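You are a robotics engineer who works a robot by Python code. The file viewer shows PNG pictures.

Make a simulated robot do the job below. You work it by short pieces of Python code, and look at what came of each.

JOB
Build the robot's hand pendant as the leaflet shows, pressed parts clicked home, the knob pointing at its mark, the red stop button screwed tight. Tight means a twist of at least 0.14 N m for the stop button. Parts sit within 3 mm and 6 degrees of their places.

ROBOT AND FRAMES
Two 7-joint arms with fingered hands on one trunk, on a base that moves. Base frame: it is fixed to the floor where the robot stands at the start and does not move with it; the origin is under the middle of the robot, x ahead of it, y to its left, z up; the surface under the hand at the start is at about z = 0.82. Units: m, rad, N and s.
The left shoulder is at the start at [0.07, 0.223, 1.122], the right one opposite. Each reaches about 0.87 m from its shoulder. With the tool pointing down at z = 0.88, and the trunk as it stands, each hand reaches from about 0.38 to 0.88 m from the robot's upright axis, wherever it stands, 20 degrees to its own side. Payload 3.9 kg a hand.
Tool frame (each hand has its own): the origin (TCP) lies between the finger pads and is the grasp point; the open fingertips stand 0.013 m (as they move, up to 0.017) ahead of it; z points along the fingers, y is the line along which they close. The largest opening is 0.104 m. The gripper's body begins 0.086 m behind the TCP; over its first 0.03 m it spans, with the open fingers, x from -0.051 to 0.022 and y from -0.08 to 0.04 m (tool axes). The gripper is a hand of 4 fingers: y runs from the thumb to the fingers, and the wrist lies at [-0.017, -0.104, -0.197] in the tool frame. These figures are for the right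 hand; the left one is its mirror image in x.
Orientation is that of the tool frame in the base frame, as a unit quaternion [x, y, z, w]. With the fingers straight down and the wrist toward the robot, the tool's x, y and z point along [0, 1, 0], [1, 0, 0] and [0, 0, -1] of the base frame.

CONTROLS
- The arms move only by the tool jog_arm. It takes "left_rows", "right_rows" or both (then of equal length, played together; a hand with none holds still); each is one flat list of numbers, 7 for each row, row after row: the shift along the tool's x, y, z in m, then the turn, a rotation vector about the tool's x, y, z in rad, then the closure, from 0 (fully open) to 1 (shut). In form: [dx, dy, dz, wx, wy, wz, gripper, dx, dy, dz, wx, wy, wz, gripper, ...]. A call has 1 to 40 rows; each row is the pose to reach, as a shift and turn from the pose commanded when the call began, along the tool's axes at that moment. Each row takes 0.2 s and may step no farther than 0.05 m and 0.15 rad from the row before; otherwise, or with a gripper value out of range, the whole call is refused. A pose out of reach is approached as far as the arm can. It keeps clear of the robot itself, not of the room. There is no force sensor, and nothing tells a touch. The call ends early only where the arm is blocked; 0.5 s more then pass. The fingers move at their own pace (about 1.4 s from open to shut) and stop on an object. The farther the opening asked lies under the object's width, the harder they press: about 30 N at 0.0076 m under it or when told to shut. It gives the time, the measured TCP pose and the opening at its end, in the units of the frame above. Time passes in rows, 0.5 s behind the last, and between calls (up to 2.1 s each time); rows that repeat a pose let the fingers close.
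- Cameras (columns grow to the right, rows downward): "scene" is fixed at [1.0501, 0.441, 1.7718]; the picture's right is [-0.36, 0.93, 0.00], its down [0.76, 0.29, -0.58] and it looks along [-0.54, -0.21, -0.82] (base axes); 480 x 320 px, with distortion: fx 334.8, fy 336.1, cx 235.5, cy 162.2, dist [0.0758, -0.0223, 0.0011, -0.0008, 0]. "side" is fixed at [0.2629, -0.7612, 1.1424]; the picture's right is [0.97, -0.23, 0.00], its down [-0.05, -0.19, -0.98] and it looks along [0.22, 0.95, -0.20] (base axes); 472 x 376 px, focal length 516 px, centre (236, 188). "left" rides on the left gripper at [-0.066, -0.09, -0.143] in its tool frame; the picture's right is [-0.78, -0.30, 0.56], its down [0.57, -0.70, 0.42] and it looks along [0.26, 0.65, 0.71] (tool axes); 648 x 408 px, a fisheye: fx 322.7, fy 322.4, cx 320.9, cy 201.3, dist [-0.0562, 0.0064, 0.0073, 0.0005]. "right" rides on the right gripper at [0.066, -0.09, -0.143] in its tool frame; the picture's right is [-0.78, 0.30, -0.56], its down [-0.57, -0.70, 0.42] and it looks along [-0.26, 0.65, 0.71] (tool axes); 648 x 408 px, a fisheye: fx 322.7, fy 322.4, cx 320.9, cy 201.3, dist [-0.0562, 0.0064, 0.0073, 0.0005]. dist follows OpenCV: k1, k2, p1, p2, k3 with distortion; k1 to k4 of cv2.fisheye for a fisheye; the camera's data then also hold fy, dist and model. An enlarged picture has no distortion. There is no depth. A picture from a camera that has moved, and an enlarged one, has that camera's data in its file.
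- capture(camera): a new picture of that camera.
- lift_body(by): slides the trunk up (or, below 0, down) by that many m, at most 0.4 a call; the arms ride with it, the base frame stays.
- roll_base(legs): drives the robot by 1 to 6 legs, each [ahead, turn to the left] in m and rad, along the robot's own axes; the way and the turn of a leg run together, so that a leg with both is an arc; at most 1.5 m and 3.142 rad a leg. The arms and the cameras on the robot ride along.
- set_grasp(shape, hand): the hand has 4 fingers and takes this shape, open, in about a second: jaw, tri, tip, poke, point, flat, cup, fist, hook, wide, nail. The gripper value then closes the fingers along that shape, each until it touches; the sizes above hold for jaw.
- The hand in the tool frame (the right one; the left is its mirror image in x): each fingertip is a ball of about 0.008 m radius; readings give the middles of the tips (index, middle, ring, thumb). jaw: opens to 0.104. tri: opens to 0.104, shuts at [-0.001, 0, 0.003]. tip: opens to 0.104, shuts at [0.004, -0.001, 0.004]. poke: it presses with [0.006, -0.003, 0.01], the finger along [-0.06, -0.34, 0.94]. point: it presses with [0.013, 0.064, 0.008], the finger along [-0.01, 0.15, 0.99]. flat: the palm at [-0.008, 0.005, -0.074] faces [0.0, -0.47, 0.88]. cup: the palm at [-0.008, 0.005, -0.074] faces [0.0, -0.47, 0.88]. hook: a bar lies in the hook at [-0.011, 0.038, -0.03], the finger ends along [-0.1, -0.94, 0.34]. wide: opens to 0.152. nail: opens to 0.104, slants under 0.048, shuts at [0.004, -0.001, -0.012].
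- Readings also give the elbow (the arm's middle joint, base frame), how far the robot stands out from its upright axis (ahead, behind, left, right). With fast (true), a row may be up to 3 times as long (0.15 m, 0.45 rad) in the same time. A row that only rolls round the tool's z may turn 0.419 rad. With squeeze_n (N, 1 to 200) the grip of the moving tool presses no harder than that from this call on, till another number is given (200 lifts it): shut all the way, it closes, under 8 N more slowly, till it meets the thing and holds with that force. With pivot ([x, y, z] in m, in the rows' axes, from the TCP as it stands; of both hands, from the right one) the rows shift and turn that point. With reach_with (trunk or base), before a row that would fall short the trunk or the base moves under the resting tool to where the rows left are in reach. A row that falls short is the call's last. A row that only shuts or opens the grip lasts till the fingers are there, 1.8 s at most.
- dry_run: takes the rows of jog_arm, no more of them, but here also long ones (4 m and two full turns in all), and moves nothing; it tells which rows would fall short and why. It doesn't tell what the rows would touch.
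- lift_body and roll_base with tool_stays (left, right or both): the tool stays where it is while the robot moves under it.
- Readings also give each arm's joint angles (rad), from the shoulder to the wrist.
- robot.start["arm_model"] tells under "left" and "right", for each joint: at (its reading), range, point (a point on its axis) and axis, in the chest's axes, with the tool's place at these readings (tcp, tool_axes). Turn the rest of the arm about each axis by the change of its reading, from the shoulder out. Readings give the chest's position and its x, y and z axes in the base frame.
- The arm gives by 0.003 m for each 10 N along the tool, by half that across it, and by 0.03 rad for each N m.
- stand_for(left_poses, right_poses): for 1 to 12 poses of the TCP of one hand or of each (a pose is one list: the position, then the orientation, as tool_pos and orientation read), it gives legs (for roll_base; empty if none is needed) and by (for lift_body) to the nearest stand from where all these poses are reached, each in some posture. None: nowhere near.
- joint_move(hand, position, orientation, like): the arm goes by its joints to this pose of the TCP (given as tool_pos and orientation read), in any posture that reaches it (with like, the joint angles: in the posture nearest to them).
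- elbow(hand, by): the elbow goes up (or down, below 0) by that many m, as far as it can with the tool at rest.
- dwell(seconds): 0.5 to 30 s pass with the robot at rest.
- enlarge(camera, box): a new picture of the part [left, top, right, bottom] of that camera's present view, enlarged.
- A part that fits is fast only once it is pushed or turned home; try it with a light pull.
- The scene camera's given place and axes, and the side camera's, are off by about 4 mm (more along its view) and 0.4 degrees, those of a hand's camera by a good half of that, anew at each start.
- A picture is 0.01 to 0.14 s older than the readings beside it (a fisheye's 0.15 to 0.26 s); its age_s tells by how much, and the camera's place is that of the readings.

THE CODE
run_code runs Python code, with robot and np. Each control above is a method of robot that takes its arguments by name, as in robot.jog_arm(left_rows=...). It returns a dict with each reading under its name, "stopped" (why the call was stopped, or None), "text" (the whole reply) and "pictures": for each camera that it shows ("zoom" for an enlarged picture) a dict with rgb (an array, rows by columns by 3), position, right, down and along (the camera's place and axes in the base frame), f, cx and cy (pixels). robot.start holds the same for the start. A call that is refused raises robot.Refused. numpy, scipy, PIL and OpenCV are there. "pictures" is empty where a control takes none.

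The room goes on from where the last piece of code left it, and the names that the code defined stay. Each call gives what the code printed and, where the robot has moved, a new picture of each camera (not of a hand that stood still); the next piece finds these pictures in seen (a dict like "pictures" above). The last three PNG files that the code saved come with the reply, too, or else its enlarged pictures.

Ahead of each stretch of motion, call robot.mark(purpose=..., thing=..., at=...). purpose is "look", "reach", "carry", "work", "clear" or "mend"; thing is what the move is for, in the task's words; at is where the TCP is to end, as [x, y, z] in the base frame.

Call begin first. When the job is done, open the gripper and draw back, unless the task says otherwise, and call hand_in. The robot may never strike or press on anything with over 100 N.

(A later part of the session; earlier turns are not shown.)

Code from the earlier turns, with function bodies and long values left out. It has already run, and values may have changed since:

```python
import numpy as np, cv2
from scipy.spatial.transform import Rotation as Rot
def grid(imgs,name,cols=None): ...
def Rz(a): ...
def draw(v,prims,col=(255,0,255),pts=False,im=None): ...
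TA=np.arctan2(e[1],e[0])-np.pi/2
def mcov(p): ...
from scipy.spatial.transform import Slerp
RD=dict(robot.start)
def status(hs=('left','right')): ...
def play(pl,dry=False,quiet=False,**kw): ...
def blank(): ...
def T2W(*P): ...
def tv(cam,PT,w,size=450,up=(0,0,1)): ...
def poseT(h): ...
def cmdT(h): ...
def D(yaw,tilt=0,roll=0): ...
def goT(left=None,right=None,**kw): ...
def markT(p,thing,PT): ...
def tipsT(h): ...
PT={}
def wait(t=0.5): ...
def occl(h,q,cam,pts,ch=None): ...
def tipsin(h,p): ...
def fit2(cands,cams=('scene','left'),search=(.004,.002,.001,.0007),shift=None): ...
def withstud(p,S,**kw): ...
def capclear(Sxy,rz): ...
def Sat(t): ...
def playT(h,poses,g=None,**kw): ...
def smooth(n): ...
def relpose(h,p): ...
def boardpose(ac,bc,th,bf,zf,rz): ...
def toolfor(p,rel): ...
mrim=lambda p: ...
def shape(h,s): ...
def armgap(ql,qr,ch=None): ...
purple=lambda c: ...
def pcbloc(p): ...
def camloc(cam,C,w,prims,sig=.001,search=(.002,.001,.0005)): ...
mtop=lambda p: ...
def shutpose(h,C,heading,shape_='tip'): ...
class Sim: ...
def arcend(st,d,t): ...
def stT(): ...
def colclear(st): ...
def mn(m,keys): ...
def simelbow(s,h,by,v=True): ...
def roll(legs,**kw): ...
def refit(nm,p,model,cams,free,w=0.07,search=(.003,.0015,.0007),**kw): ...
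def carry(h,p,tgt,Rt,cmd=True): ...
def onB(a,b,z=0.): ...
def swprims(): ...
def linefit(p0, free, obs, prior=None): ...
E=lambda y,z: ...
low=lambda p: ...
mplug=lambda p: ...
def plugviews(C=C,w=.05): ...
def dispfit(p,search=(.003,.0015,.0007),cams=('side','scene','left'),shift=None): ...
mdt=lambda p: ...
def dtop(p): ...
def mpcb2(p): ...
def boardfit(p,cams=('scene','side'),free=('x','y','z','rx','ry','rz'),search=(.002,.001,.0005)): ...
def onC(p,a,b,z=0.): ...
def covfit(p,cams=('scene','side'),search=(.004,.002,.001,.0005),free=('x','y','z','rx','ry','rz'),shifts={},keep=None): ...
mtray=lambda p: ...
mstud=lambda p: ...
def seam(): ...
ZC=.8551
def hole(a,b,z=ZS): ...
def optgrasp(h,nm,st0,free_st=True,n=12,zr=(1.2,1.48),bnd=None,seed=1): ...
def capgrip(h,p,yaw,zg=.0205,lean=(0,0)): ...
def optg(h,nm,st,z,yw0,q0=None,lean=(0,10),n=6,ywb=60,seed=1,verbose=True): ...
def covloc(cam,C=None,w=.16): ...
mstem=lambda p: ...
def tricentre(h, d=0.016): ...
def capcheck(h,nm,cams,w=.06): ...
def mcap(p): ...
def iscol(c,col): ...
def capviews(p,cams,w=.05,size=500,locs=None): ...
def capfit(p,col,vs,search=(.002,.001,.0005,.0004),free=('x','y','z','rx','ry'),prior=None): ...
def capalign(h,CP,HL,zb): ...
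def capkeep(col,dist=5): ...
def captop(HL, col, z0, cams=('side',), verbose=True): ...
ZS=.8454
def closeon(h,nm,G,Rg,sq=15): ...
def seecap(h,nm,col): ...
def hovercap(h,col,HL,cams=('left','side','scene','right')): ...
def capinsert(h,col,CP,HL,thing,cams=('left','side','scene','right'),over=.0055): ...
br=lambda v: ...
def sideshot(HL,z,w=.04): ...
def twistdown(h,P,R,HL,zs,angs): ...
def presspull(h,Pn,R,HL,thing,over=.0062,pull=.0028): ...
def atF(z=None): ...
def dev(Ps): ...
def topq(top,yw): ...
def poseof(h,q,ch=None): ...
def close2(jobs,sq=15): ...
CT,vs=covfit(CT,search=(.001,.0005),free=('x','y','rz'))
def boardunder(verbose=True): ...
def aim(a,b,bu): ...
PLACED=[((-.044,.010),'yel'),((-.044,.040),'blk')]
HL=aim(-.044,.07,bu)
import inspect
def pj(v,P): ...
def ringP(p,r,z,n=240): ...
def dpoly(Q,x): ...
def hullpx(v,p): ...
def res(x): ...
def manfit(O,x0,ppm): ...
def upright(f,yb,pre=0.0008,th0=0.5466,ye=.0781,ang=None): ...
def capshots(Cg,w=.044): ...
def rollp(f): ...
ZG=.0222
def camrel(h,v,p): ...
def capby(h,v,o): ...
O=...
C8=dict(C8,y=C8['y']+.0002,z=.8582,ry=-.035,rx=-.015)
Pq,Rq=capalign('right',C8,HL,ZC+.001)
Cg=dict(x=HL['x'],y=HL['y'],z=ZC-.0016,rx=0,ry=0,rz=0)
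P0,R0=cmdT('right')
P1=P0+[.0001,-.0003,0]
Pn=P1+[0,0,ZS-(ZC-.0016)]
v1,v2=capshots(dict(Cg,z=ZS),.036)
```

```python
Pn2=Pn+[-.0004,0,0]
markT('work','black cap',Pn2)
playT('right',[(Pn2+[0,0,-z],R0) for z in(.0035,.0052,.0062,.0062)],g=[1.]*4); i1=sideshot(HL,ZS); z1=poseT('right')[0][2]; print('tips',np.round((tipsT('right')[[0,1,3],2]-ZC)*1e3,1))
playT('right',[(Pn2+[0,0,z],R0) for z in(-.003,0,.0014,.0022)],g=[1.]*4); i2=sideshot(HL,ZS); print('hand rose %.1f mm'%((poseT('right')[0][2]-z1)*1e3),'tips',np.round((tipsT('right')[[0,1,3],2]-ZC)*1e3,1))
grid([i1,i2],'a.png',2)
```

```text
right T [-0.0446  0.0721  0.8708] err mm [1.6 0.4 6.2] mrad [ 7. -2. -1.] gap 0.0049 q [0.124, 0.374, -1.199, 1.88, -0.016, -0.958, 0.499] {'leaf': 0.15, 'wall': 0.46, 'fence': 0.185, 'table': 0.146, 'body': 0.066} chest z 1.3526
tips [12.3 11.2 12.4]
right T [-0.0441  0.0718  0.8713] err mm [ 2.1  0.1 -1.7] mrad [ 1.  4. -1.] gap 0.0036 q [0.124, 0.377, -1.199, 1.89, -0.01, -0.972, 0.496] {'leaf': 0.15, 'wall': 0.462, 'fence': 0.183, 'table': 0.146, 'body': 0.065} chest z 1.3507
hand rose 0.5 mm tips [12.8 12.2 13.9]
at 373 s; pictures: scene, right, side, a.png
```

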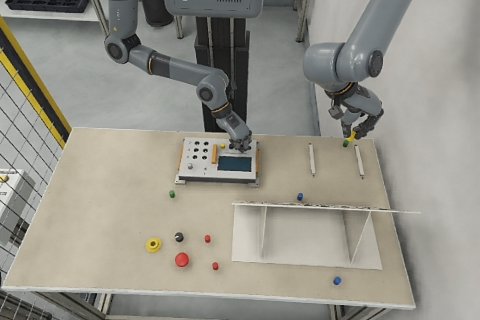

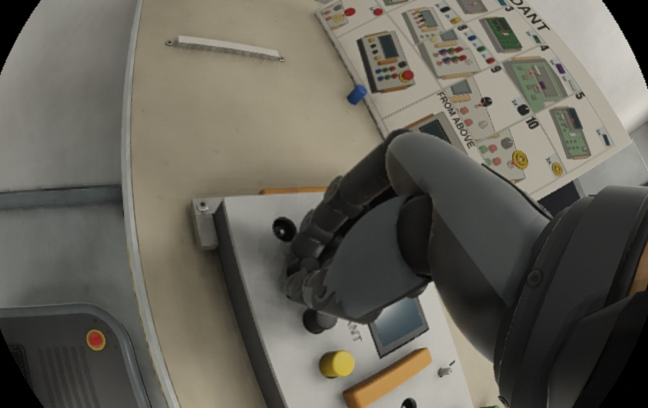

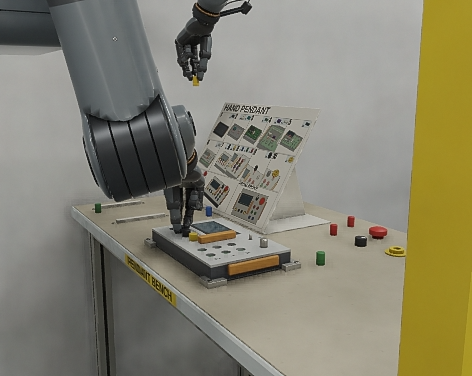

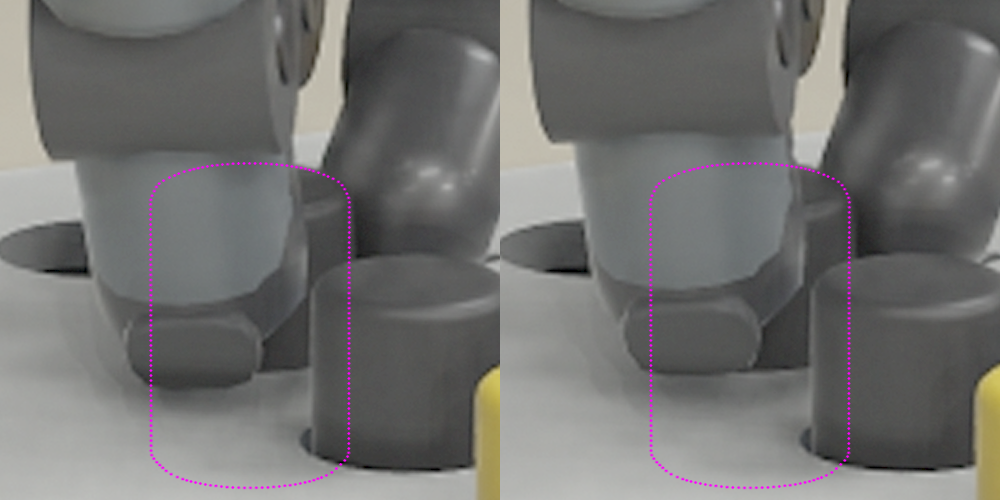

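```python
status(('left',))
P,R=poseT('left'); c=tricentre('left'); print(c,np.round(np.array(RD['left_fingertips'])*1e3,1).tolist())
CY=dict(x=c[0],y=c[1],z=P[2]-.027,rx=0,ry=0,rz=0)
vs=[tv(k,(c[0],c[1],P[2]-.012),.05,500) for k in('left','side','scene')]
grid([draw(v,mcap(CY),im=br(v)) for v in vs if not v.get('bad')],'a.png',3)
```

```text
left T [0.1344 0.3415 1.1582] err mm [ 1.   0.2 -0.8] mrad [0. 0. 0.] gap 0.0023 q [1.901, 1.349, -2.051, 1.656, -1.651, 1.646, -0.84] {'leaf': 0.163, 'wall': 0.108, 'fence': 0.712, 'table': 0.446, 'body': 0.215} chest z 1.3507
[0.1334 0.3417 1.1543] [[-6.7, 8.8, 5.0], [11.1, 10.3, 4.3], [29.8, -4.7, -63.7], [-0.3, -12.6, 3.2]]
at 373 s; pictures: a.png
```

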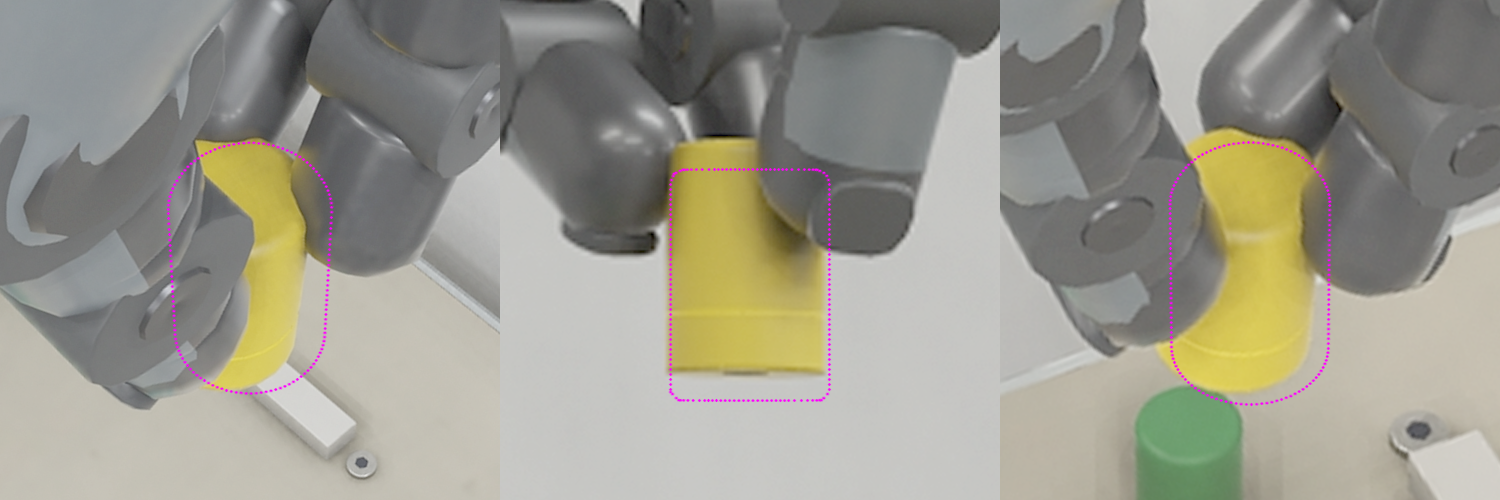

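```python
ims=[]
PT['redN']=refit('redN',dict(PT['redN'],rx=0,ry=0),mcap,('scene','side'),['x','y'],keep=lambda v,y,S,P: capkeep('red')(v,y,S,P+[1,0,0]),thr=2.5)
grid(ims,'a.png',2)
print({k:np.round([v['x'],v['y'],v['z']],4).tolist() for k,v in PT.items()})
Pr,Rr=cmdT('right'); Pl,Rl=cmdT('left')
for yaw in(50,70,90):
    G,Rg=capgrip('right',PT['redN'],yaw,zg=ZG)
    s=Sim(); print('yaw',yaw)
    s.jog('right',[(Pr+[0,0,.03],Rr),(np.array([.06,-.02,.94]),D(55,-1)),(G+[-.03,-.03,.07],Rg),(G+[0,0,.03],Rg),(G,Rg)],True)
    print(s.rep() if 0 else '')
HY=hole(-.044,.1,ZS)
for yaw in(50,):
    G2,Rg2=capgrip('left',dict(HY,z=ZC+.004),yaw,zg=.021)
    print(s.jog('left',[(np.array([-.01,.2,1.0]),D(70,-1)),(G2+[0,0,.03],Rg2),(G2,Rg2)],True))
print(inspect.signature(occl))
```

```text
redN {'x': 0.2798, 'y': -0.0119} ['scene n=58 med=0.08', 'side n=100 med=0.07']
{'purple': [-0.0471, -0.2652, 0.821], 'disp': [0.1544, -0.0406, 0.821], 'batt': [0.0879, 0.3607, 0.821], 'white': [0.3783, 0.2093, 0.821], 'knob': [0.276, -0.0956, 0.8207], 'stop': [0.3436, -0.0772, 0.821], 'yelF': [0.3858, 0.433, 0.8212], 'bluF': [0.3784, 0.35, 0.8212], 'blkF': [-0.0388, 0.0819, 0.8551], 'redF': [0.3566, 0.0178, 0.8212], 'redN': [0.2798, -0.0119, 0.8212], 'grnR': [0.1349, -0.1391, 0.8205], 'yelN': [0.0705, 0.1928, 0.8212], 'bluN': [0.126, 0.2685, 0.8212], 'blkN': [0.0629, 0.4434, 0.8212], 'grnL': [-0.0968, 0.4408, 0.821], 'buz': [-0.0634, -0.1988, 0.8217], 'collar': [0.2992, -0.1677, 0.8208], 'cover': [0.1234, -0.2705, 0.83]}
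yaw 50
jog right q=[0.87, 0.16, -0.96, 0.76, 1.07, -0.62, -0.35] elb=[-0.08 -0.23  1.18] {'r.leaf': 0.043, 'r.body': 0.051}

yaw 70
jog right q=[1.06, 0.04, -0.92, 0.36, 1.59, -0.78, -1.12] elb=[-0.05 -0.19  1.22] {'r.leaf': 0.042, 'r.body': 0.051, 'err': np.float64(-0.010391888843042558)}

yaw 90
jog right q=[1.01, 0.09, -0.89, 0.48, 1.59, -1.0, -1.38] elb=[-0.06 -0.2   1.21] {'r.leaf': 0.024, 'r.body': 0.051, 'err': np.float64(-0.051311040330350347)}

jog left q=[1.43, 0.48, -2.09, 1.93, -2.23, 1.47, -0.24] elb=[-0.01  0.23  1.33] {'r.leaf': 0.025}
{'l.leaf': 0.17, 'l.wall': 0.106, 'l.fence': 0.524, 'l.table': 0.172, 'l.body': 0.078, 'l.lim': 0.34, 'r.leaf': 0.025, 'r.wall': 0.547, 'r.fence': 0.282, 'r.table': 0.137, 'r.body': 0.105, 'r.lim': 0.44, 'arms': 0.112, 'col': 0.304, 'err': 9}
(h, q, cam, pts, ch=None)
at 373 s; pictures: a.png
```

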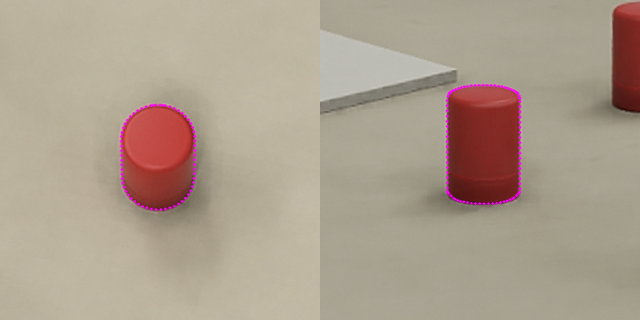

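```python
pts=[np.array([HY['x'],HY['y'],z]) for z in(.856,.866)]
for yaw in(15,25,35,45):
    G,Rg=capgrip('right',PT['redN'],yaw,zg=ZG)
    s=Sim(); print('yaw',yaw)
    s.jog('right',[(Pr+[0,0,.03],Rr),(np.array([.06,-.02,.94]),D((48+yaw)/2,-1)),(G+[-.03,-.02,.07],Rg),(G+[0,0,.03],Rg),(G,Rg)],True)
    r=s.jog('left',[(np.array([-.01,.2,1.0]),D(70,-1)),(G2+[0,0,.03],Rg2),(G2,Rg2)],False)
    print(r['arms'],[occl(h,s.q[h],c,pts) for h in('right','left') for c in('side','scene')])
blank()
```

```text
yaw 15
jog right q=[0.7, 0.06, -0.85, 0.83, 0.16, -0.71, 0.71] elb=[-0.11 -0.22  1.14] {'r.leaf': 0.047, 'r.body': 0.051}
0.064 [[0.128, 0.122], [0.079, 0.083], [0.017, 0.008], [0.008, 0.008]]
yaw 25
jog right q=[0.72, 0.1, -0.88, 0.85, 0.36, -0.66, 0.46] elb=[-0.11 -0.23  1.15] {'r.leaf': 0.044, 'r.body': 0.051}
0.079 [[0.134, 0.129], [0.093, 0.096], [0.017, 0.008], [0.008, 0.008]]
yaw 35
jog right q=[0.76, 0.14, -0.92, 0.85, 0.62, -0.62, 0.17] elb=[-0.1  -0.24  1.15] {'r.leaf': 0.04, 'r.body': 0.051}
0.095 [[0.147, 0.142], [0.107, 0.109], [0.017, 0.008], [0.008, 0.008]]
yaw 45
jog right q=[0.83, 0.16, -0.95, 0.8, 0.91, -0.61, -0.16] elb=[-0.08 -0.24  1.17] {'r.leaf': 0.037, 'r.body': 0.051}
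0.112 [[0.165, 0.16], [0.119, 0.12], [0.017, 0.008], [0.008, 0.008]]
at 373 s; pictures: a.png
```

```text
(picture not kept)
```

```python
Pr,Rr=cmdT('right')
markT('clear','black cap',Pr+[0,0,.03])
playT('right',[(Pr+[.001,0,-.001],Rr),(Pr+[.001,0,-.001],Rr),(Pr+[.001,0,.008],Rr),(Pr+[.003,-.002,.03],Rr)],g=[.8,.8,.8,.78],quiet=True)
PLACED.append(((-.044,.07),'blk'))
G,Rg=capgrip('right',PT['redN'],45,zg=ZG); GR=(G,Rg)
G2,Rg2=capgrip('left',dict(HY,z=ZC+.005),50,zg=.0215)
markT('carry','yellow cap',G2)
goT(right=[(np.array([.06,-.02,.94]),D(47,-1),.7,.035),(G+[-.03,-.02,.07],Rg,.7,.035),(G+[0,0,.03],Rg,.7,.02),(G+[0,0,.006],Rg,.7,.01),(G,Rg,.7,.004)],
    left=[(np.array([-.01,.2,1.0]),D(70,-1),1.,.028),(G2+[0,.004,.035],Rg2,1.,.022),(G2+[0,0,.008],Rg2,1.,.01),(G2,Rg2,1.,.004)])
wait()
CT,vs=covfit(CT,search=(.001,.0005),free=('x','y','rz'))
bu=boardunder(); HL=aim(-.044,.1,bu)
ims=[sideshot(hole(-.044,b,ZS),ZS) for b in(.01,.04,.07)]; grid(ims,'b.png',3)
CP=hovercap('left','yel',HL,('left','side','scene'))
```

```text
left T [-0.0441  0.1001  0.8862] err mm [0.2 1.9 1.1] mrad [ 2. -2.  5.] gap 0.0031 q [1.417, 0.485, -2.082, 1.925, -2.244, 1.489, -0.248] {'leaf': 0.175, 'wall': 0.278, 'fence': 0.523, 'table': 0.174, 'body': 0.09} chest z 1.3543
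right T [ 0.2783 -0.0129  0.845 ] err mm [ 0.6 -0.6 -1.9] mrad [-2. -1.  2.] gap 0.0309 q [0.831, 0.145, -0.932, 0.766, 0.927, -0.604, -0.202] {'leaf': 0.068, 'wall': 0.547, 'fence': 0.269, 'table': 0.135, 'body': 0.095} chest z 1.3543
{'x': -0.0003, 'y': 0.0005, 'rz': -0.0033} ['scene n=703 med=0.15', 'scene n=896 med=0.13', 'side n=916 med=0.16', 'side n=1015 med=0.16']
board vs cover mm [0.24 0.16] mrad -2.8 [[0.2, -0.0], [0.3, 0.3], [0.4, 0.3], [0.4, 0.3]]
stem off hole mm [0.52 0.28]
{'x': -0.0006, 'y': -0.0012, 'z': 0.0001} ['left n=931 med=0.09']
shift [ 0.59  1.2  -0.14] tool [0.31 1.3  0.17]
{'x': -0.0454, 'y': 0.1011, 'z': 0.8597, 'rx': 0.0077, 'ry': 0.0573} ['left n=34 med=0.02', 'side n=101 med=0.05', 'scene n=26 med=0.09']
to hole mm [-1.7  0.3  4.6] TCP over bottom 26.5
at 380 s; pictures: scene, right, left, side, b.png, a.png
```

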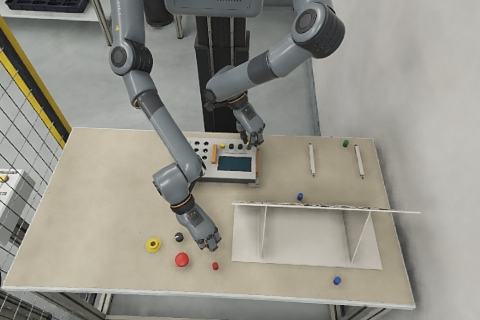

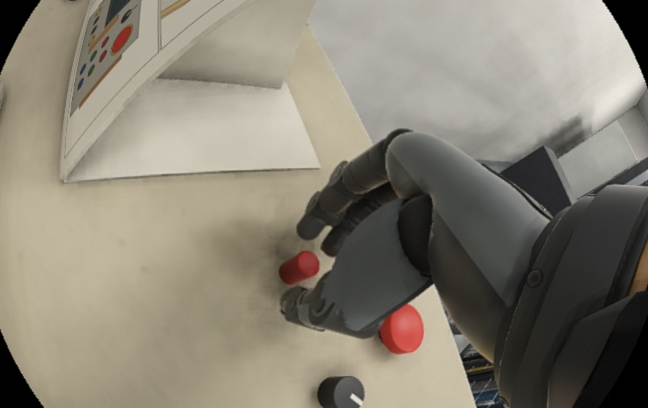

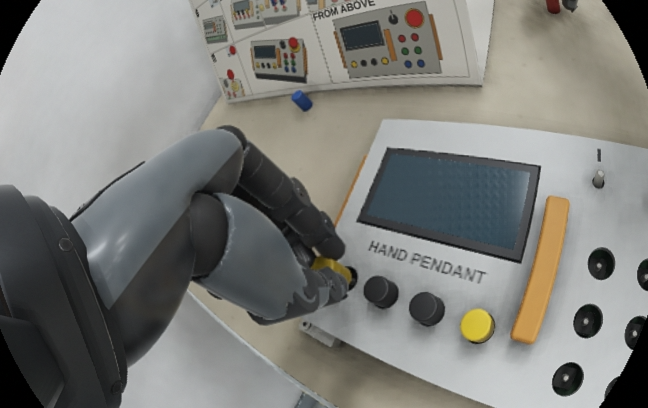

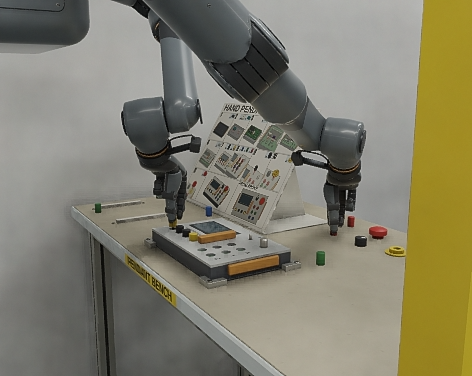

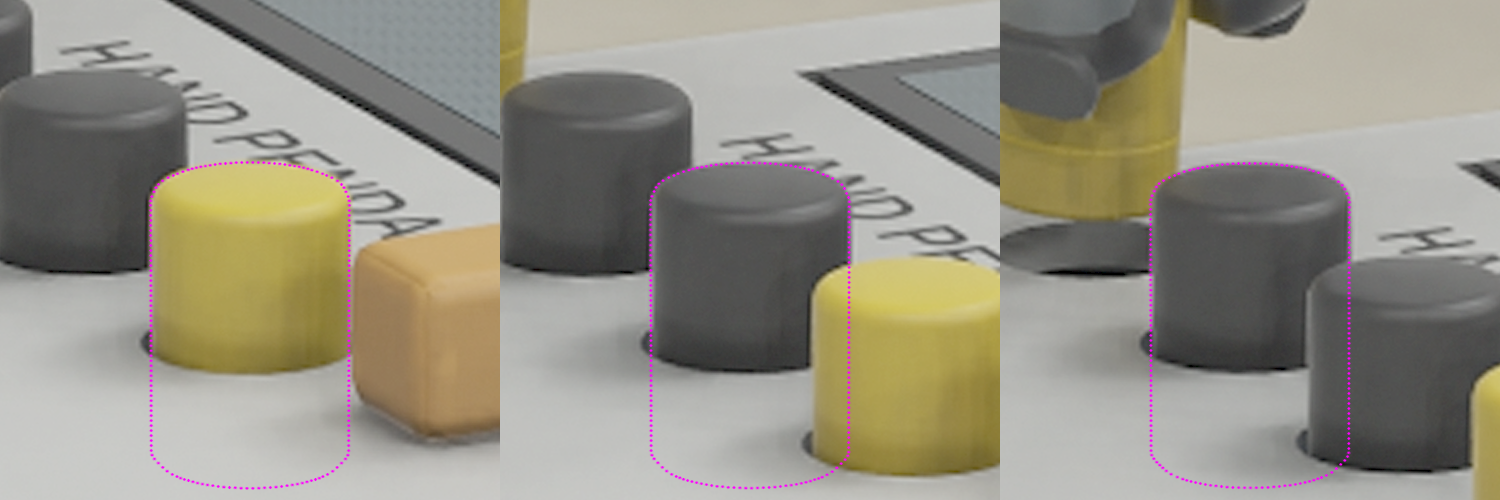

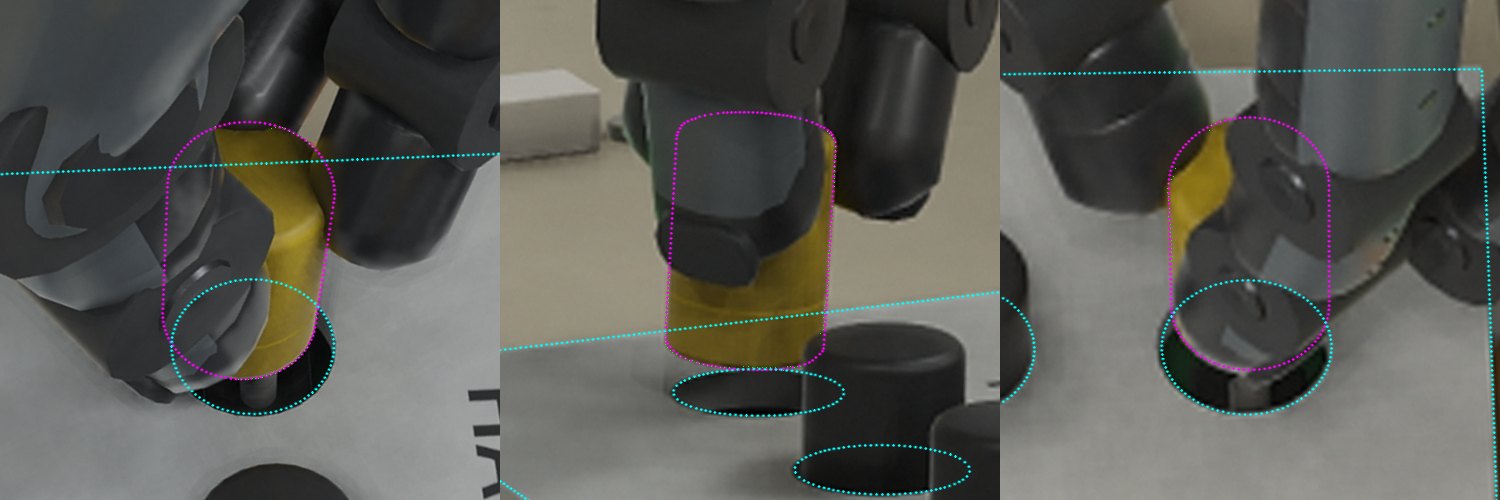

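```python
def capstep(h,col,CP,HL,zb,cams,rows=3,level=1.):
    # bring the held cap's foot to the hole axis at height zb, then refit
    Pq,Rq=capalign(h,dict(CP,rx=CP['rx']*level,ry=CP['ry']*level),HL,zb); P0,R0=cmdT(h); S=Slerp([0,1],Rot.from_matrix([R0,Rq]))
    ps=[]
    for k in range(1,rows+1):
        f=min(1,k/max(1,rows-1.5)); P=P0+(Pq-P0)*f; P[2]=P0[2]+(Pq[2]-P0[2])*k/rows; ps.append((P,S(f).as_matrix()))
    playT(h,ps,g=[1.]*rows,quiet=True); wait()
    C2=dict(CP,x=HL['x'],y=HL['y'],z=zb,rx=CP['rx']*(1-level),ry=CP['ry']*(1-level),rz=0); vs=capviews(C2,cams); C2=capfit(C2,col,vs,search=(.002,.001,.0004),prior=dict(rx=.04,ry=.04))
    print('to hole mm',np.round([(C2['x']-HL['x'])*1e3,(C2['y']-HL['y'])*1e3,(C2['z']-ZC)*1e3],1)); status((h,)); return C2
markT('carry','yellow cap',np.array([HL['x'],HL['y'],.883]))
CP=capstep('left','yel',CP,HL,ZC+.0018,('left','side','scene'))
```

```text
{'x': -0.0005, 'y': -0.0016, 'z': 0.0006} ['left n=940 med=0.08']
shift [ 0.45  1.61 -0.62] tool [0.71 1.5  0.67]
{'x': -0.0439, 'y': 0.1003, 'z': 0.8563, 'rx': 0.017, 'ry': 0.0014} ['left n=49 med=0.13', 'side n=63 med=0.05', 'scene n=46 med=0.16']
to hole mm [-0.2 -0.5  1.2]
left T [-0.043   0.0974  0.8822] err mm [ 1.1 -0.7 -0.1] mrad [5. 1. 2.] gap 0.0034 q [1.403, 0.459, -2.094, 1.927, -2.293, 1.518, -0.182] {'leaf': 0.175, 'wall': 0.283, 'fence': 0.521, 'table': 0.166, 'body': 0.086} chest z 1.3543
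at 381 s; pictures: scene, left, side, a.png
```

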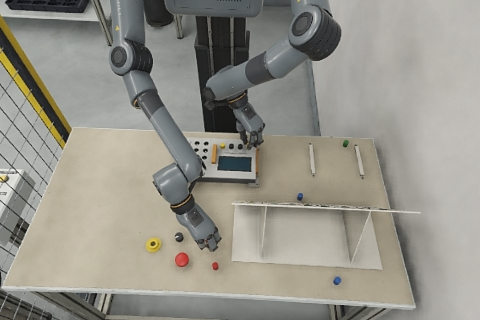

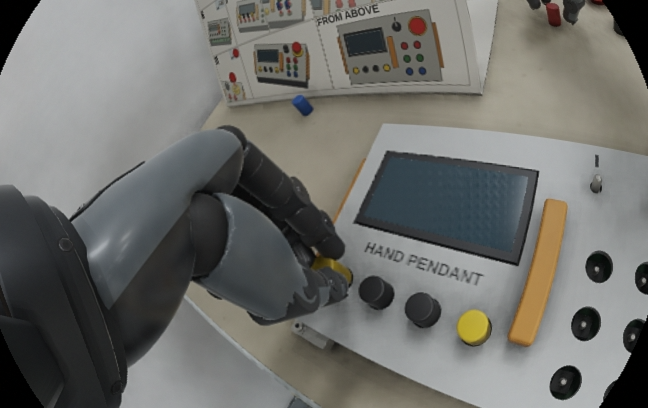

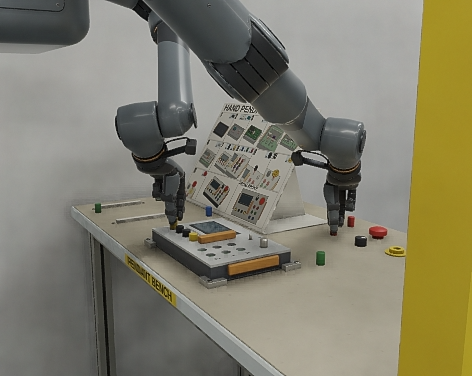

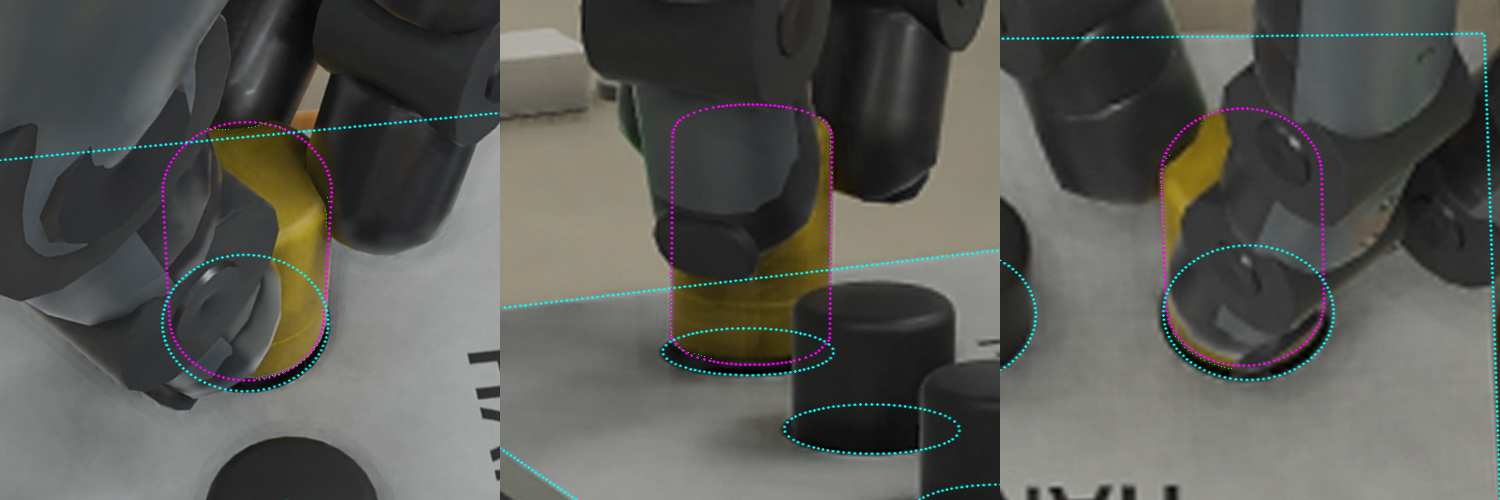

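```python
def capenter(h,col,CP,HL,cams,thing):
    P0,R0=cmdT(h); P1=P0+[HL['x']-CP['x'],HL['y']-CP['y'],0]; dz=ZC-.0018-CP['z']; Pn=P1+[0,0,ZS-CP['z']]
    markT('work',thing,Pn)
    playT(h,[(P1+[0,0,dz*f],R0) for f in(.3,.65,1.)],g=[1.]*3,quiet=True)
    C2=dict(CP,x=HL['x'],y=HL['y'],z=ZC-.001); vs=capviews(C2,[c for c in cams if c in('side','scene')]); C2=capfit(C2,col,vs,search=(.0015,.0008,.0004),prior=dict(rx=.04,ry=.04))
    e=(poseT(h)[0]-cmdT(h)[0])*1e3; print('to hole mm',np.round([(C2['x']-HL['x'])*1e3,(C2['y']-HL['y'])*1e3,(C2['z']-ZC)*1e3],1),'err',np.round(e,1))
    return C2,P1,Pn,R0,e
def capseat(h,col,P1,Pn,R0,HL):
    z0=cmdT(h)[0][2]-P1[2]; z1=Pn[2]-P1[2]-.0015
    twistdown(h,P1,R0,HL,list(z0+(z1-z0)*np.array([.22,.44,.6,.75,.9,1.])),[0,3,7,2,-4,0])
    print('tips',np.round((tipsT(h)[[0,1,3],2]-ZC)*1e3,1)); q,im=captop(HL,col,ZS+.001); return q,im
C2,P1,Pn,R0,e=capenter('left','yel',CP,HL,('side','scene'),'yellow cap')
if C2['z']<ZC-.0006 and e[2]<1.6:
    q,im=capseat('left','yel',P1,Pn,R0,HL); grid([im,sideshot(HL,ZS)],'b.png',2)
print(Pn)
```

```text
{'x': -0.0433, 'y': 0.101, 'z': 0.8535, 'rx': 0.0177, 'ry': -0.0016} ['side n=39 med=0.02', 'scene n=25 med=0.05']
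to hole mm [ 0.4  0.2 -1.6] err [ 2.   0.6 -0.2]
left T [-0.0436  0.0988  0.8702] err mm [0.4 0.3 0.3] mrad [5. 1. 0.] gap 0.0038 q [1.384, 0.442, -2.108, 1.895, -2.307, 1.504, -0.182] {'leaf': 0.17, 'wall': 0.286, 'fence': 0.522, 'table': 0.155, 'body': 0.093} chest z 1.3544
tips [10.9 11.9 11.3]
top above cover 13.77 mm, a off 0.10
[-0.0439  0.0986  0.8714]
at 384 s; pictures: scene, left, side, a.png, b.png
```

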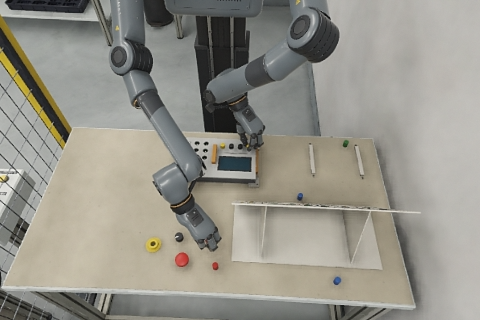

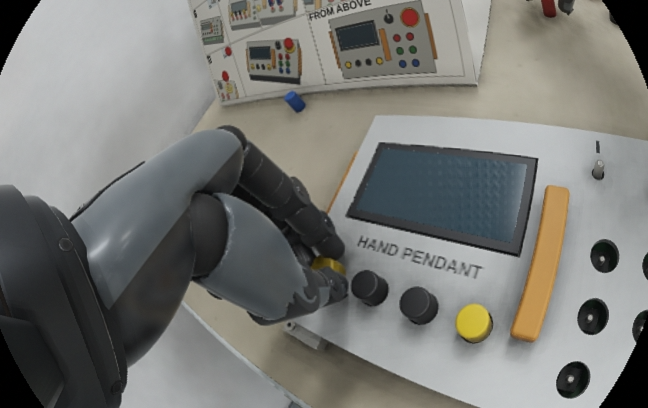

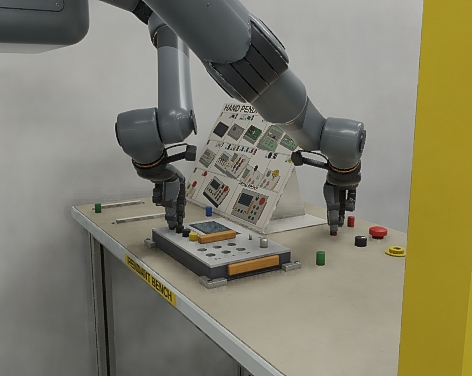

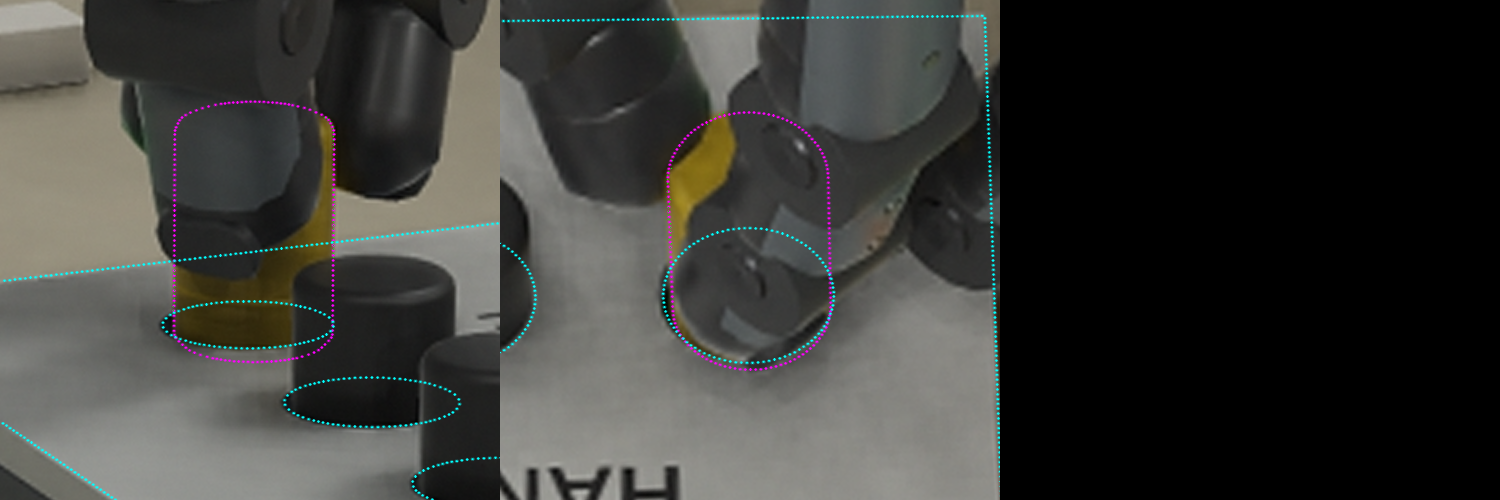

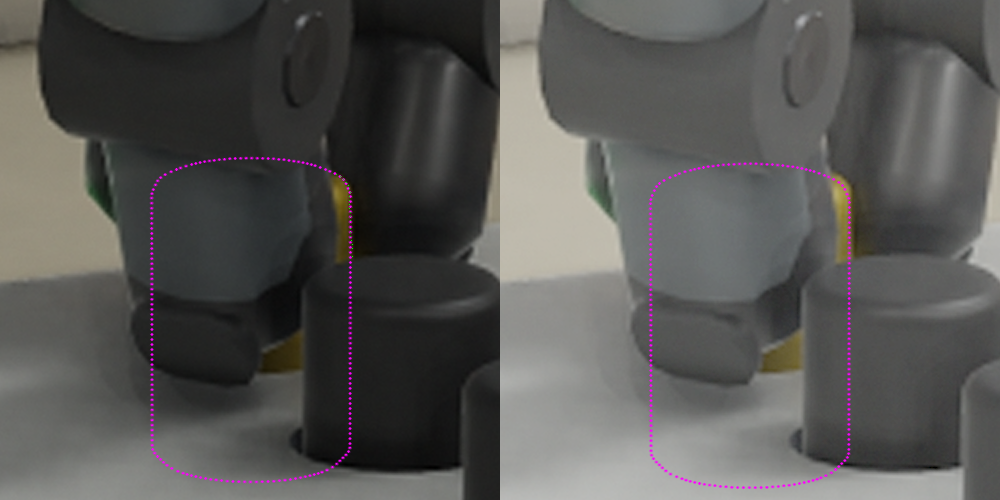

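```python
def cappress(h,col,HL,thing,over=.0060,pull=.0022):
    P0,R0=cmdT(h); zc=poseT(h)[0][2]; Pn=np.r_[P0[:2],min(zc-.0005,P0[2]+.0015)]
    markT('work',thing,Pn)
    playT(h,[(Pn+[0,0,-z],R0) for z in(.003,.005,over,over)],g=[1.]*4); q1,i1=captop(HL,col,ZS); z1=poseT(h)[0][2]; print('tips',np.round((tipsT(h)[[0,1,3],2]-ZC)*1e3,1))
    Pn[2]=z1
    playT(h,[(Pn+[0,0,z],R0) for z in(-.003,0,pull*.65,pull)],g=[1.]*4); q2,i2=captop(HL,col,ZS); print('hand rose %.1f mm'%((poseT(h)[0][2]-z1)*1e3),'tips',np.round((tipsT(h)[[0,1,3],2]-ZC)*1e3,1))
    return [i1,i2]
grid(cappress('left','yel',HL,'yellow cap'),'a.png',2)
```

```text
left T [-0.0447  0.0986  0.869 ] err mm [-0.7 -0.   5.3] mrad [ 5. -4. -0.] gap 0.0038 q [1.379, 0.44, -2.11, 1.89, -2.314, 1.503, -0.178] {'leaf': 0.17, 'wall': 0.286, 'fence': 0.522, 'table': 0.154, 'body': 0.094} chest z 1.3555
top above cover 12.51 mm, a off 0.21
tips [ 9.7 10.7 10. ]
left T [-0.0431  0.1003  0.8716] err mm [0.8 1.7 0.4] mrad [ 3. -3.  0.] gap 0.0034 q [1.384, 0.443, -2.11, 1.899, -2.311, 1.504, -0.176] {'leaf': 0.17, 'wall': 0.287, 'fence': 0.522, 'table': 0.156, 'body': 0.092} chest z 1.3548
top above cover 12.97 mm, a off -0.07
hand rose 2.6 mm tips [12.3 13.1 12.6]
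at 386 s; pictures: scene, side, a.png
```

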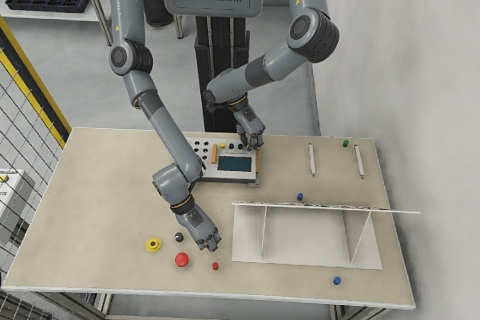

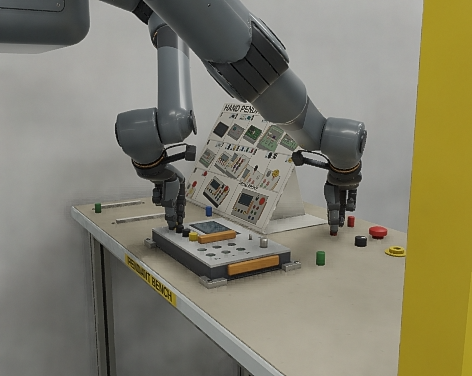

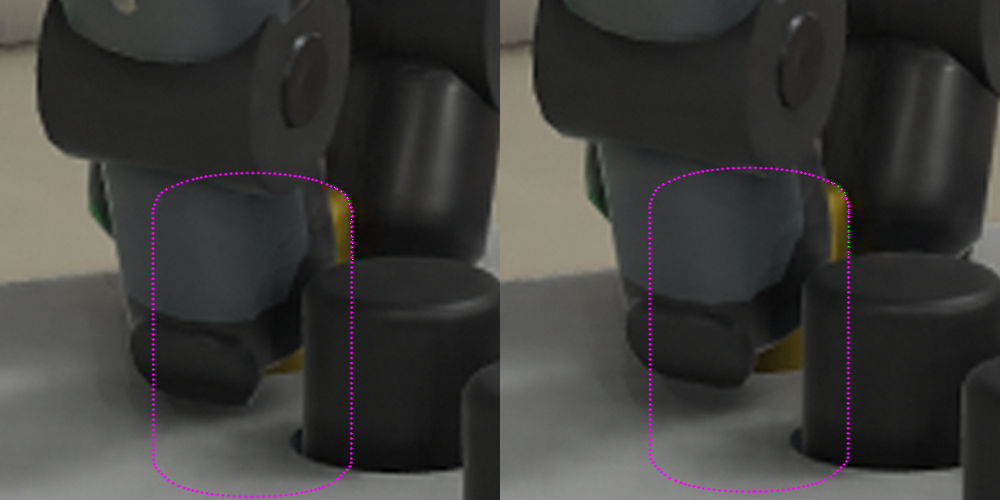

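```python
PLACED.append(((-.044,.1),'yel'))
print(robot.start['arm_model']['left']['range'] if 'range' in robot.start['arm_model']['left'] else [j.get('range') for j in robot.start['arm_model']['left']['joints']])
def hg(h,a,b,yaw,dz=0): return capgrip(h,dict(hole(a,b,ZS),z=ZS+dz),yaw,zg=ZG)
Pl,Rl=cmdT('left')
def newsim():
    s=Sim(); s.jog('right',[(np.array([.2,-.1,.95]),D(40,-1)),(np.array([.08,-.28,.94]),D(38,-1))],False); return s
for a,b,yaws in((-.056,-.08,(0,20,45)),(-.026,-.048,(0,10)),(-.056,-.048,(0,))):
    for yaw in yaws:
        s=newsim(); print(a,b,yaw,end=' ')
        r=s.jog('left',[(Pl+[0,0,.05],Rl),hg('left',a,b,yaw,.05),hg('left',a,b,yaw)],True); print('    lim',r['l.lim'],'body',r['l.body'],'arms',r['arms'])
for nm,yaws in(('grnL',(0,30,60,90)),('bluN',(0,30,60,90))):
    for yaw in yaws:
        s=newsim(); print(nm,yaw,end=' '); G,Rg=capgrip('left',PT[nm],yaw,zg=ZG)
        r=s.jog('left',[(Pl+[0,0,.05],Rl),(G+[-.02,0,.07],Rg),(G,Rg)],True)
blank()
```

```text
[[-1.15192, 2.96706], [-0.40143, 2.56563], [-2.56563, 2.56563], [0.03491, 2.51327], [-2.86234, 2.86234], [-2.00713, 2.00713], [-3.00197, 3.00197]]
-0.056 -0.08 0 jog left q=[1.53, 0.07, -2.06, 1.77, -2.46, 1.3, -0.71] elb=[-0.02  0.11  1.32] {'l.body': 0.043, 'r.fence': 0.041}
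    lim 0.4 body 0.043 arms 0.139
-0.056 -0.08 20 jog left q=[1.44, 0.03, -1.99, 1.64, -2.31, 1.45, -0.58] elb=[-0.03  0.11  1.3 ] {'l.body': 0.044, 'r.fence': 0.041}
    lim 0.44 body 0.044 arms 0.101
-0.056 -0.08 45 jog left q=[1.35, -0.0, -1.91, 1.45, -2.14, 1.6, -0.41] elb=[-0.04  0.11  1.27] {'l.body': 0.061, 'r.fence': 0.041, 'arms': 0.056}
    lim 0.34 body 0.061 arms 0.056
-0.026 -0.048 0 jog left q=[1.55, 0.18, -2.11, 1.81, -2.5, 1.23, -0.71] elb=[-0.01  0.14  1.34] {'l.body': 0.061, 'r.fence': 0.041}
    lim 0.36 body 0.061 arms 0.155
-0.026 -0.048 10 jog left q=[1.51, 0.16, -2.06, 1.75, -2.42, 1.31, -0.66] elb=[-0.01  0.14  1.32] {'l.body': 0.064, 'r.fence': 0.041}
    lim 0.45 body 0.064 arms 0.133
-0.056 -0.048 0 jog left q=[1.54, 0.13, -2.11, 1.85, -2.51, 1.3, -0.66] elb=[-0.02  0.13  1.33] {'l.body': 0.043, 'r.fence': 0.041}
    lim 0.35 body 0.043 arms 0.167
grnL 0 jog left q=[-0.72, 1.46, -0.3, 1.69, -2.0, -0.06, -2.93] elb=[-0.39  0.48  1.33] {'l.wall': 0.02, 'l.body': 0.046, 'l.lim': 0.03, 'r.fence': 0.041, 'err': np.float64(-0.04692489601540149)}
grnL 30 jog left q=[-0.79, 0.46, 0.34, 1.89, -2.61, 0.63, -2.91] elb=[-0.51  0.32  1.17] {'l.body': 0.051, 'l.lim': 0.03, 'r.fence': 0.041, 'err': np.float64(-0.03712086043697857)}
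grnL 60 jog left q=[1.33, 1.28, -2.54, 1.98, -2.83, 0.99, -0.25] elb=[-0.13  0.43  1.38] {'l.wall': 0.039, 'l.body': 0.056, 'l.lim': 0.03, 'r.fence': 0.041, 'err': np.float64(-0.008277884657430432)}
grnL 90 jog left q=[1.3, 1.26, -2.41, 1.85, -2.36, 1.02, -0.18] elb=[-0.12  0.43  1.37] {'l.wall': 0.056, 'l.body': 0.066, 'l.lim': 0.03, 'r.fence': 0.041}
bluN 0 jog left q=[1.07, 1.19, -1.82, 1.67, -2.83, 0.53, -1.45] elb=[-0.12  0.42  1.33] {'l.leaf': 0.002, 'l.body': 0.069, 'l.lim': 0.03, 'r.fence': 0.041}
bluN 30 jog left q=[1.49, 0.8, -2.37, 1.61, -2.55, 0.78, -0.7] elb=[-0.03  0.32  1.37] {'l.leaf': 0.002, 'l.body': 0.069, 'l.lim': 0.14, 'r.fence': 0.041}
bluN 60 jog left q=[1.38, 0.78, -2.19, 1.45, -2.17, 1.03, -0.68] elb=[-0.03  0.32  1.34] {'l.leaf': 0.01, 'l.body': 0.069, 'r.fence': 0.041}
bluN 90 jog left q=[1.28, 0.73, -2.02, 1.22, -1.89, 1.24, -0.57] elb=[-0.04  0.31  1.31] {'l.leaf': 0.023, 'l.body': 0.069, 'r.fence': 0.041}
at 386 s; pictures: a.png
```

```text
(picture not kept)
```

```python
ims=[]
kc=lambda col:(lambda v,y,S,P: capkeep(col)(v,y,S,P+[1,0,0]))
PT['grnL']=refit('grnL',dict(PT['grnL'],rx=0,ry=0),mcap,('scene','side'),['x','y'],keep=kc('grn'),thr=2.5)
d,n,im=seecap('right','redN','red'); ims.append(im)
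grid(ims,'a.png',3)
for yaw,mid in((90,(-.05,.22,.95)),(90,(-.03,.25,.96)),(100,(-.03,.25,.96)),(80,(-.02,.27,.96))):
    s=Sim(); G,Rg=capgrip('left',PT['grnL'],yaw,zg=ZG); print(yaw,mid)
    r=s.jog('left',[(Pl+[0,0,.035],Rl),(np.array(mid),D(yaw-5,-1))],True)
    r=s.jog('left',[(G+[.01,-.03,.07],Rg),(G+[0,0,.03],Rg),(G,Rg)],True); print('   ',r['l.lim'],r['l.wall'],r['l.body'],r['l.table'])
Gr,Rgr=GR
for yaw in(10,25):
    s.jog('right',[(Gr+[0,0,.03],Rgr),(Gr+[-.04,-.02,.075],Rgr),hg('right',.004,-.048,yaw,.05),hg('right',.004,-.048,yaw,.012)],True)
    pts=[onC(CT,.004,-.048)+[0,0,z] for z in(.001,.011)]; print([occl('right',s.q['right'],c,pts) for c in('side','scene')])
    s.jog('right',[hg('right',.004,-.048,yaw,.05),(Gr+[-.04,-.02,.075],Rgr),(Gr,Rgr)],False)
```

```text
grnL {'x': -0.0972, 'y': 0.4419} ['scene n=81 med=0.11', 'side n=99 med=0.06']
seen off mm [ 0.2 -0.4] n 116
90 (-0.05, 0.22, 0.95)
jog left q=[1.49, 0.96, -2.09, 2.09, -2.0, 1.48, -0.09] elb=[-0.05  0.35  1.39] {'r.leaf': 0.066}
jog left q=[1.27, 1.29, -2.38, 1.85, -2.37, 1.03, -0.21] elb=[-0.13  0.44  1.37] {'l.wall': 0.066, 'l.lim': 0.15, 'r.leaf': 0.066}
    0.15 0.066 0.121 0.135
90 (-0.03, 0.25, 0.96)
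jog left q=[1.55, 1.07, -2.14, 2.09, -2.01, 1.43, -0.19] elb=[-0.07  0.37  1.41] {'r.leaf': 0.066}
jog left q=[1.27, 1.28, -2.38, 1.85, -2.37, 1.03, -0.2] elb=[-0.13  0.44  1.37] {'l.wall': 0.067, 'l.lim': 0.15, 'r.leaf': 0.066}
    0.15 0.067 0.144 0.135
100 (-0.03, 0.25, 0.96)
jog left q=[1.5, 1.08, -2.08, 2.03, -1.91, 1.46, -0.13] elb=[-0.07  0.38  1.4 ] {'r.leaf': 0.066}
jog left q=[1.23, 1.3, -2.31, 1.8, -2.22, 1.05, -0.21] elb=[-0.13  0.44  1.36] {'l.wall': 0.063, 'r.leaf': 0.066}
    0.23 0.063 0.161 0.135
80 (-0.02, 0.27, 0.96)
jog left q=[1.62, 1.11, -2.25, 2.13, -2.13, 1.34, -0.31] elb=[-0.08  0.38  1.43] {'r.leaf': 0.066}
jog left q=[1.31, 1.26, -2.46, 1.9, -2.52, 1.01, -0.19] elb=[-0.12  0.43  1.37] {'l.lim': 0.04, 'r.leaf': 0.066}
    0.04 0.071 0.144 0.135
jog right q=[-0.08, 0.42, -1.0, 1.96, -0.38, -1.13, 0.97] elb=[-0.33 -0.34  1.08] {'l.lim': 0.11, 'r.leaf': 0.042, 'r.body': 0.045}
[[0.026, 0.02], [-0.006, -0.002]]
jog right q=[-0.03, 0.53, -1.01, 2.01, -0.18, -1.01, 0.74] elb=[-0.31 -0.37  1.09] {'l.lim': 0.11, 'r.leaf': 0.042, 'r.body': 0.053}
[[0.021, 0.014], [-0.009, -0.009]]
at 386 s; pictures: a.png
```

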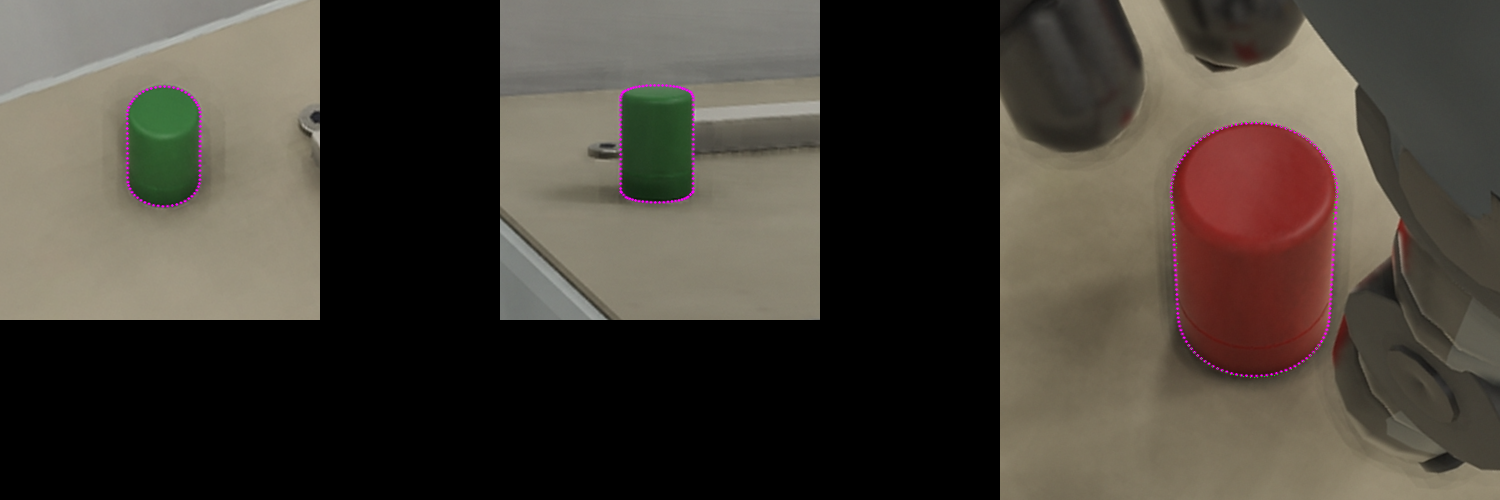

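```python
def trimoff(h,nm,G):
    Pm,Rm=poseT(h); p=PT[nm]; off=tricentre(h)-np.array([p['x'],p['y'],p['z']+ZG]); off=(off+(Pm-G))/2; print(h,'off mm',np.round(off*1e3,1))
    if np.abs(off).max()>.004: raise Exception('too far off')
    return off
def play2(L=None,R=None,**kw):
    d={}
    for h,x in(('left',L),('right',R)):
        if x: d[h]=([(T2W(P),Rz(TA)@Rr) for P,Rr,g in x],[g for P,Rr,g in x])
    return play(d,**kw)
def lerp(A,B,n,g):
    S=Slerp([0,1],Rot.from_matrix([A[1],B[1]])); return [(A[0]+(B[0]-A[0])*k/n,S(k/n).as_matrix(),g) for k in range(1,n+1)]
Pl,Rl=cmdT('left'); Pr,Rr=cmdT('right'); off=trimoff('right','redN',GR[0]); Pr2=Pr-.8*off
markT('reach','red cap',GR[0])
L=[(Pl+[0,0,-.001],Rl,.8),(Pl+[0,0,-.001],Rl,.8),(Pl+[0,0,.008],Rl,.8),(Pl+[0,.003,.03],Rl,.75)]+lerp((Pl+[0,.003,.03],Rl),(np.array([-.03,.25,.96]),D(90,-1)),6,.7)
R=[(Pr2,Rr,.76)]*2+[(Pr2,Rr,1.)]*8
play2(L,R,squeeze_n=12)
print(tipsin('right',PT['redN'])[[0,1,3]].tolist())
d,n,im=seecap('right','redN','red'); grid([im,sideshot(hole(-.044,.1,ZS),ZS)],'a.png',2)
```

```text
right off mm [ 0.7 -2.2 -0.7]
left T [-0.0315  0.2522  0.9603] err mm [-1.5  2.2  0.3] mrad [1. 3. 2.] gap 0.0316 q [1.527, 1.077, -2.117, 2.065, -1.96, 1.449, -0.164] {'leaf': 0.216, 'wall': 0.139, 'fence': 0.666, 'table': 0.25, 'body': 0.153} chest z 1.355
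right T [ 0.2789 -0.0111  0.8473] err mm [ 1.7 -0.6 -0.2] mrad [ 1. -0.  2.] gap 0.0077 q [0.833, 0.141, -0.934, 0.766, 0.923, -0.606, -0.199] {'leaf': 0.066, 'wall': 0.545, 'fence': 0.27, 'table': 0.137, 'body': 0.094} chest z 1.355
[[1.3, 13.6, 22.8], [13.1, -0.5, 23.1], [-10.8, -9.0, 24.2]]
seen off mm [ 1.2 -0.9] n 47
at 388 s; pictures: scene, right, left, side, a.png
```

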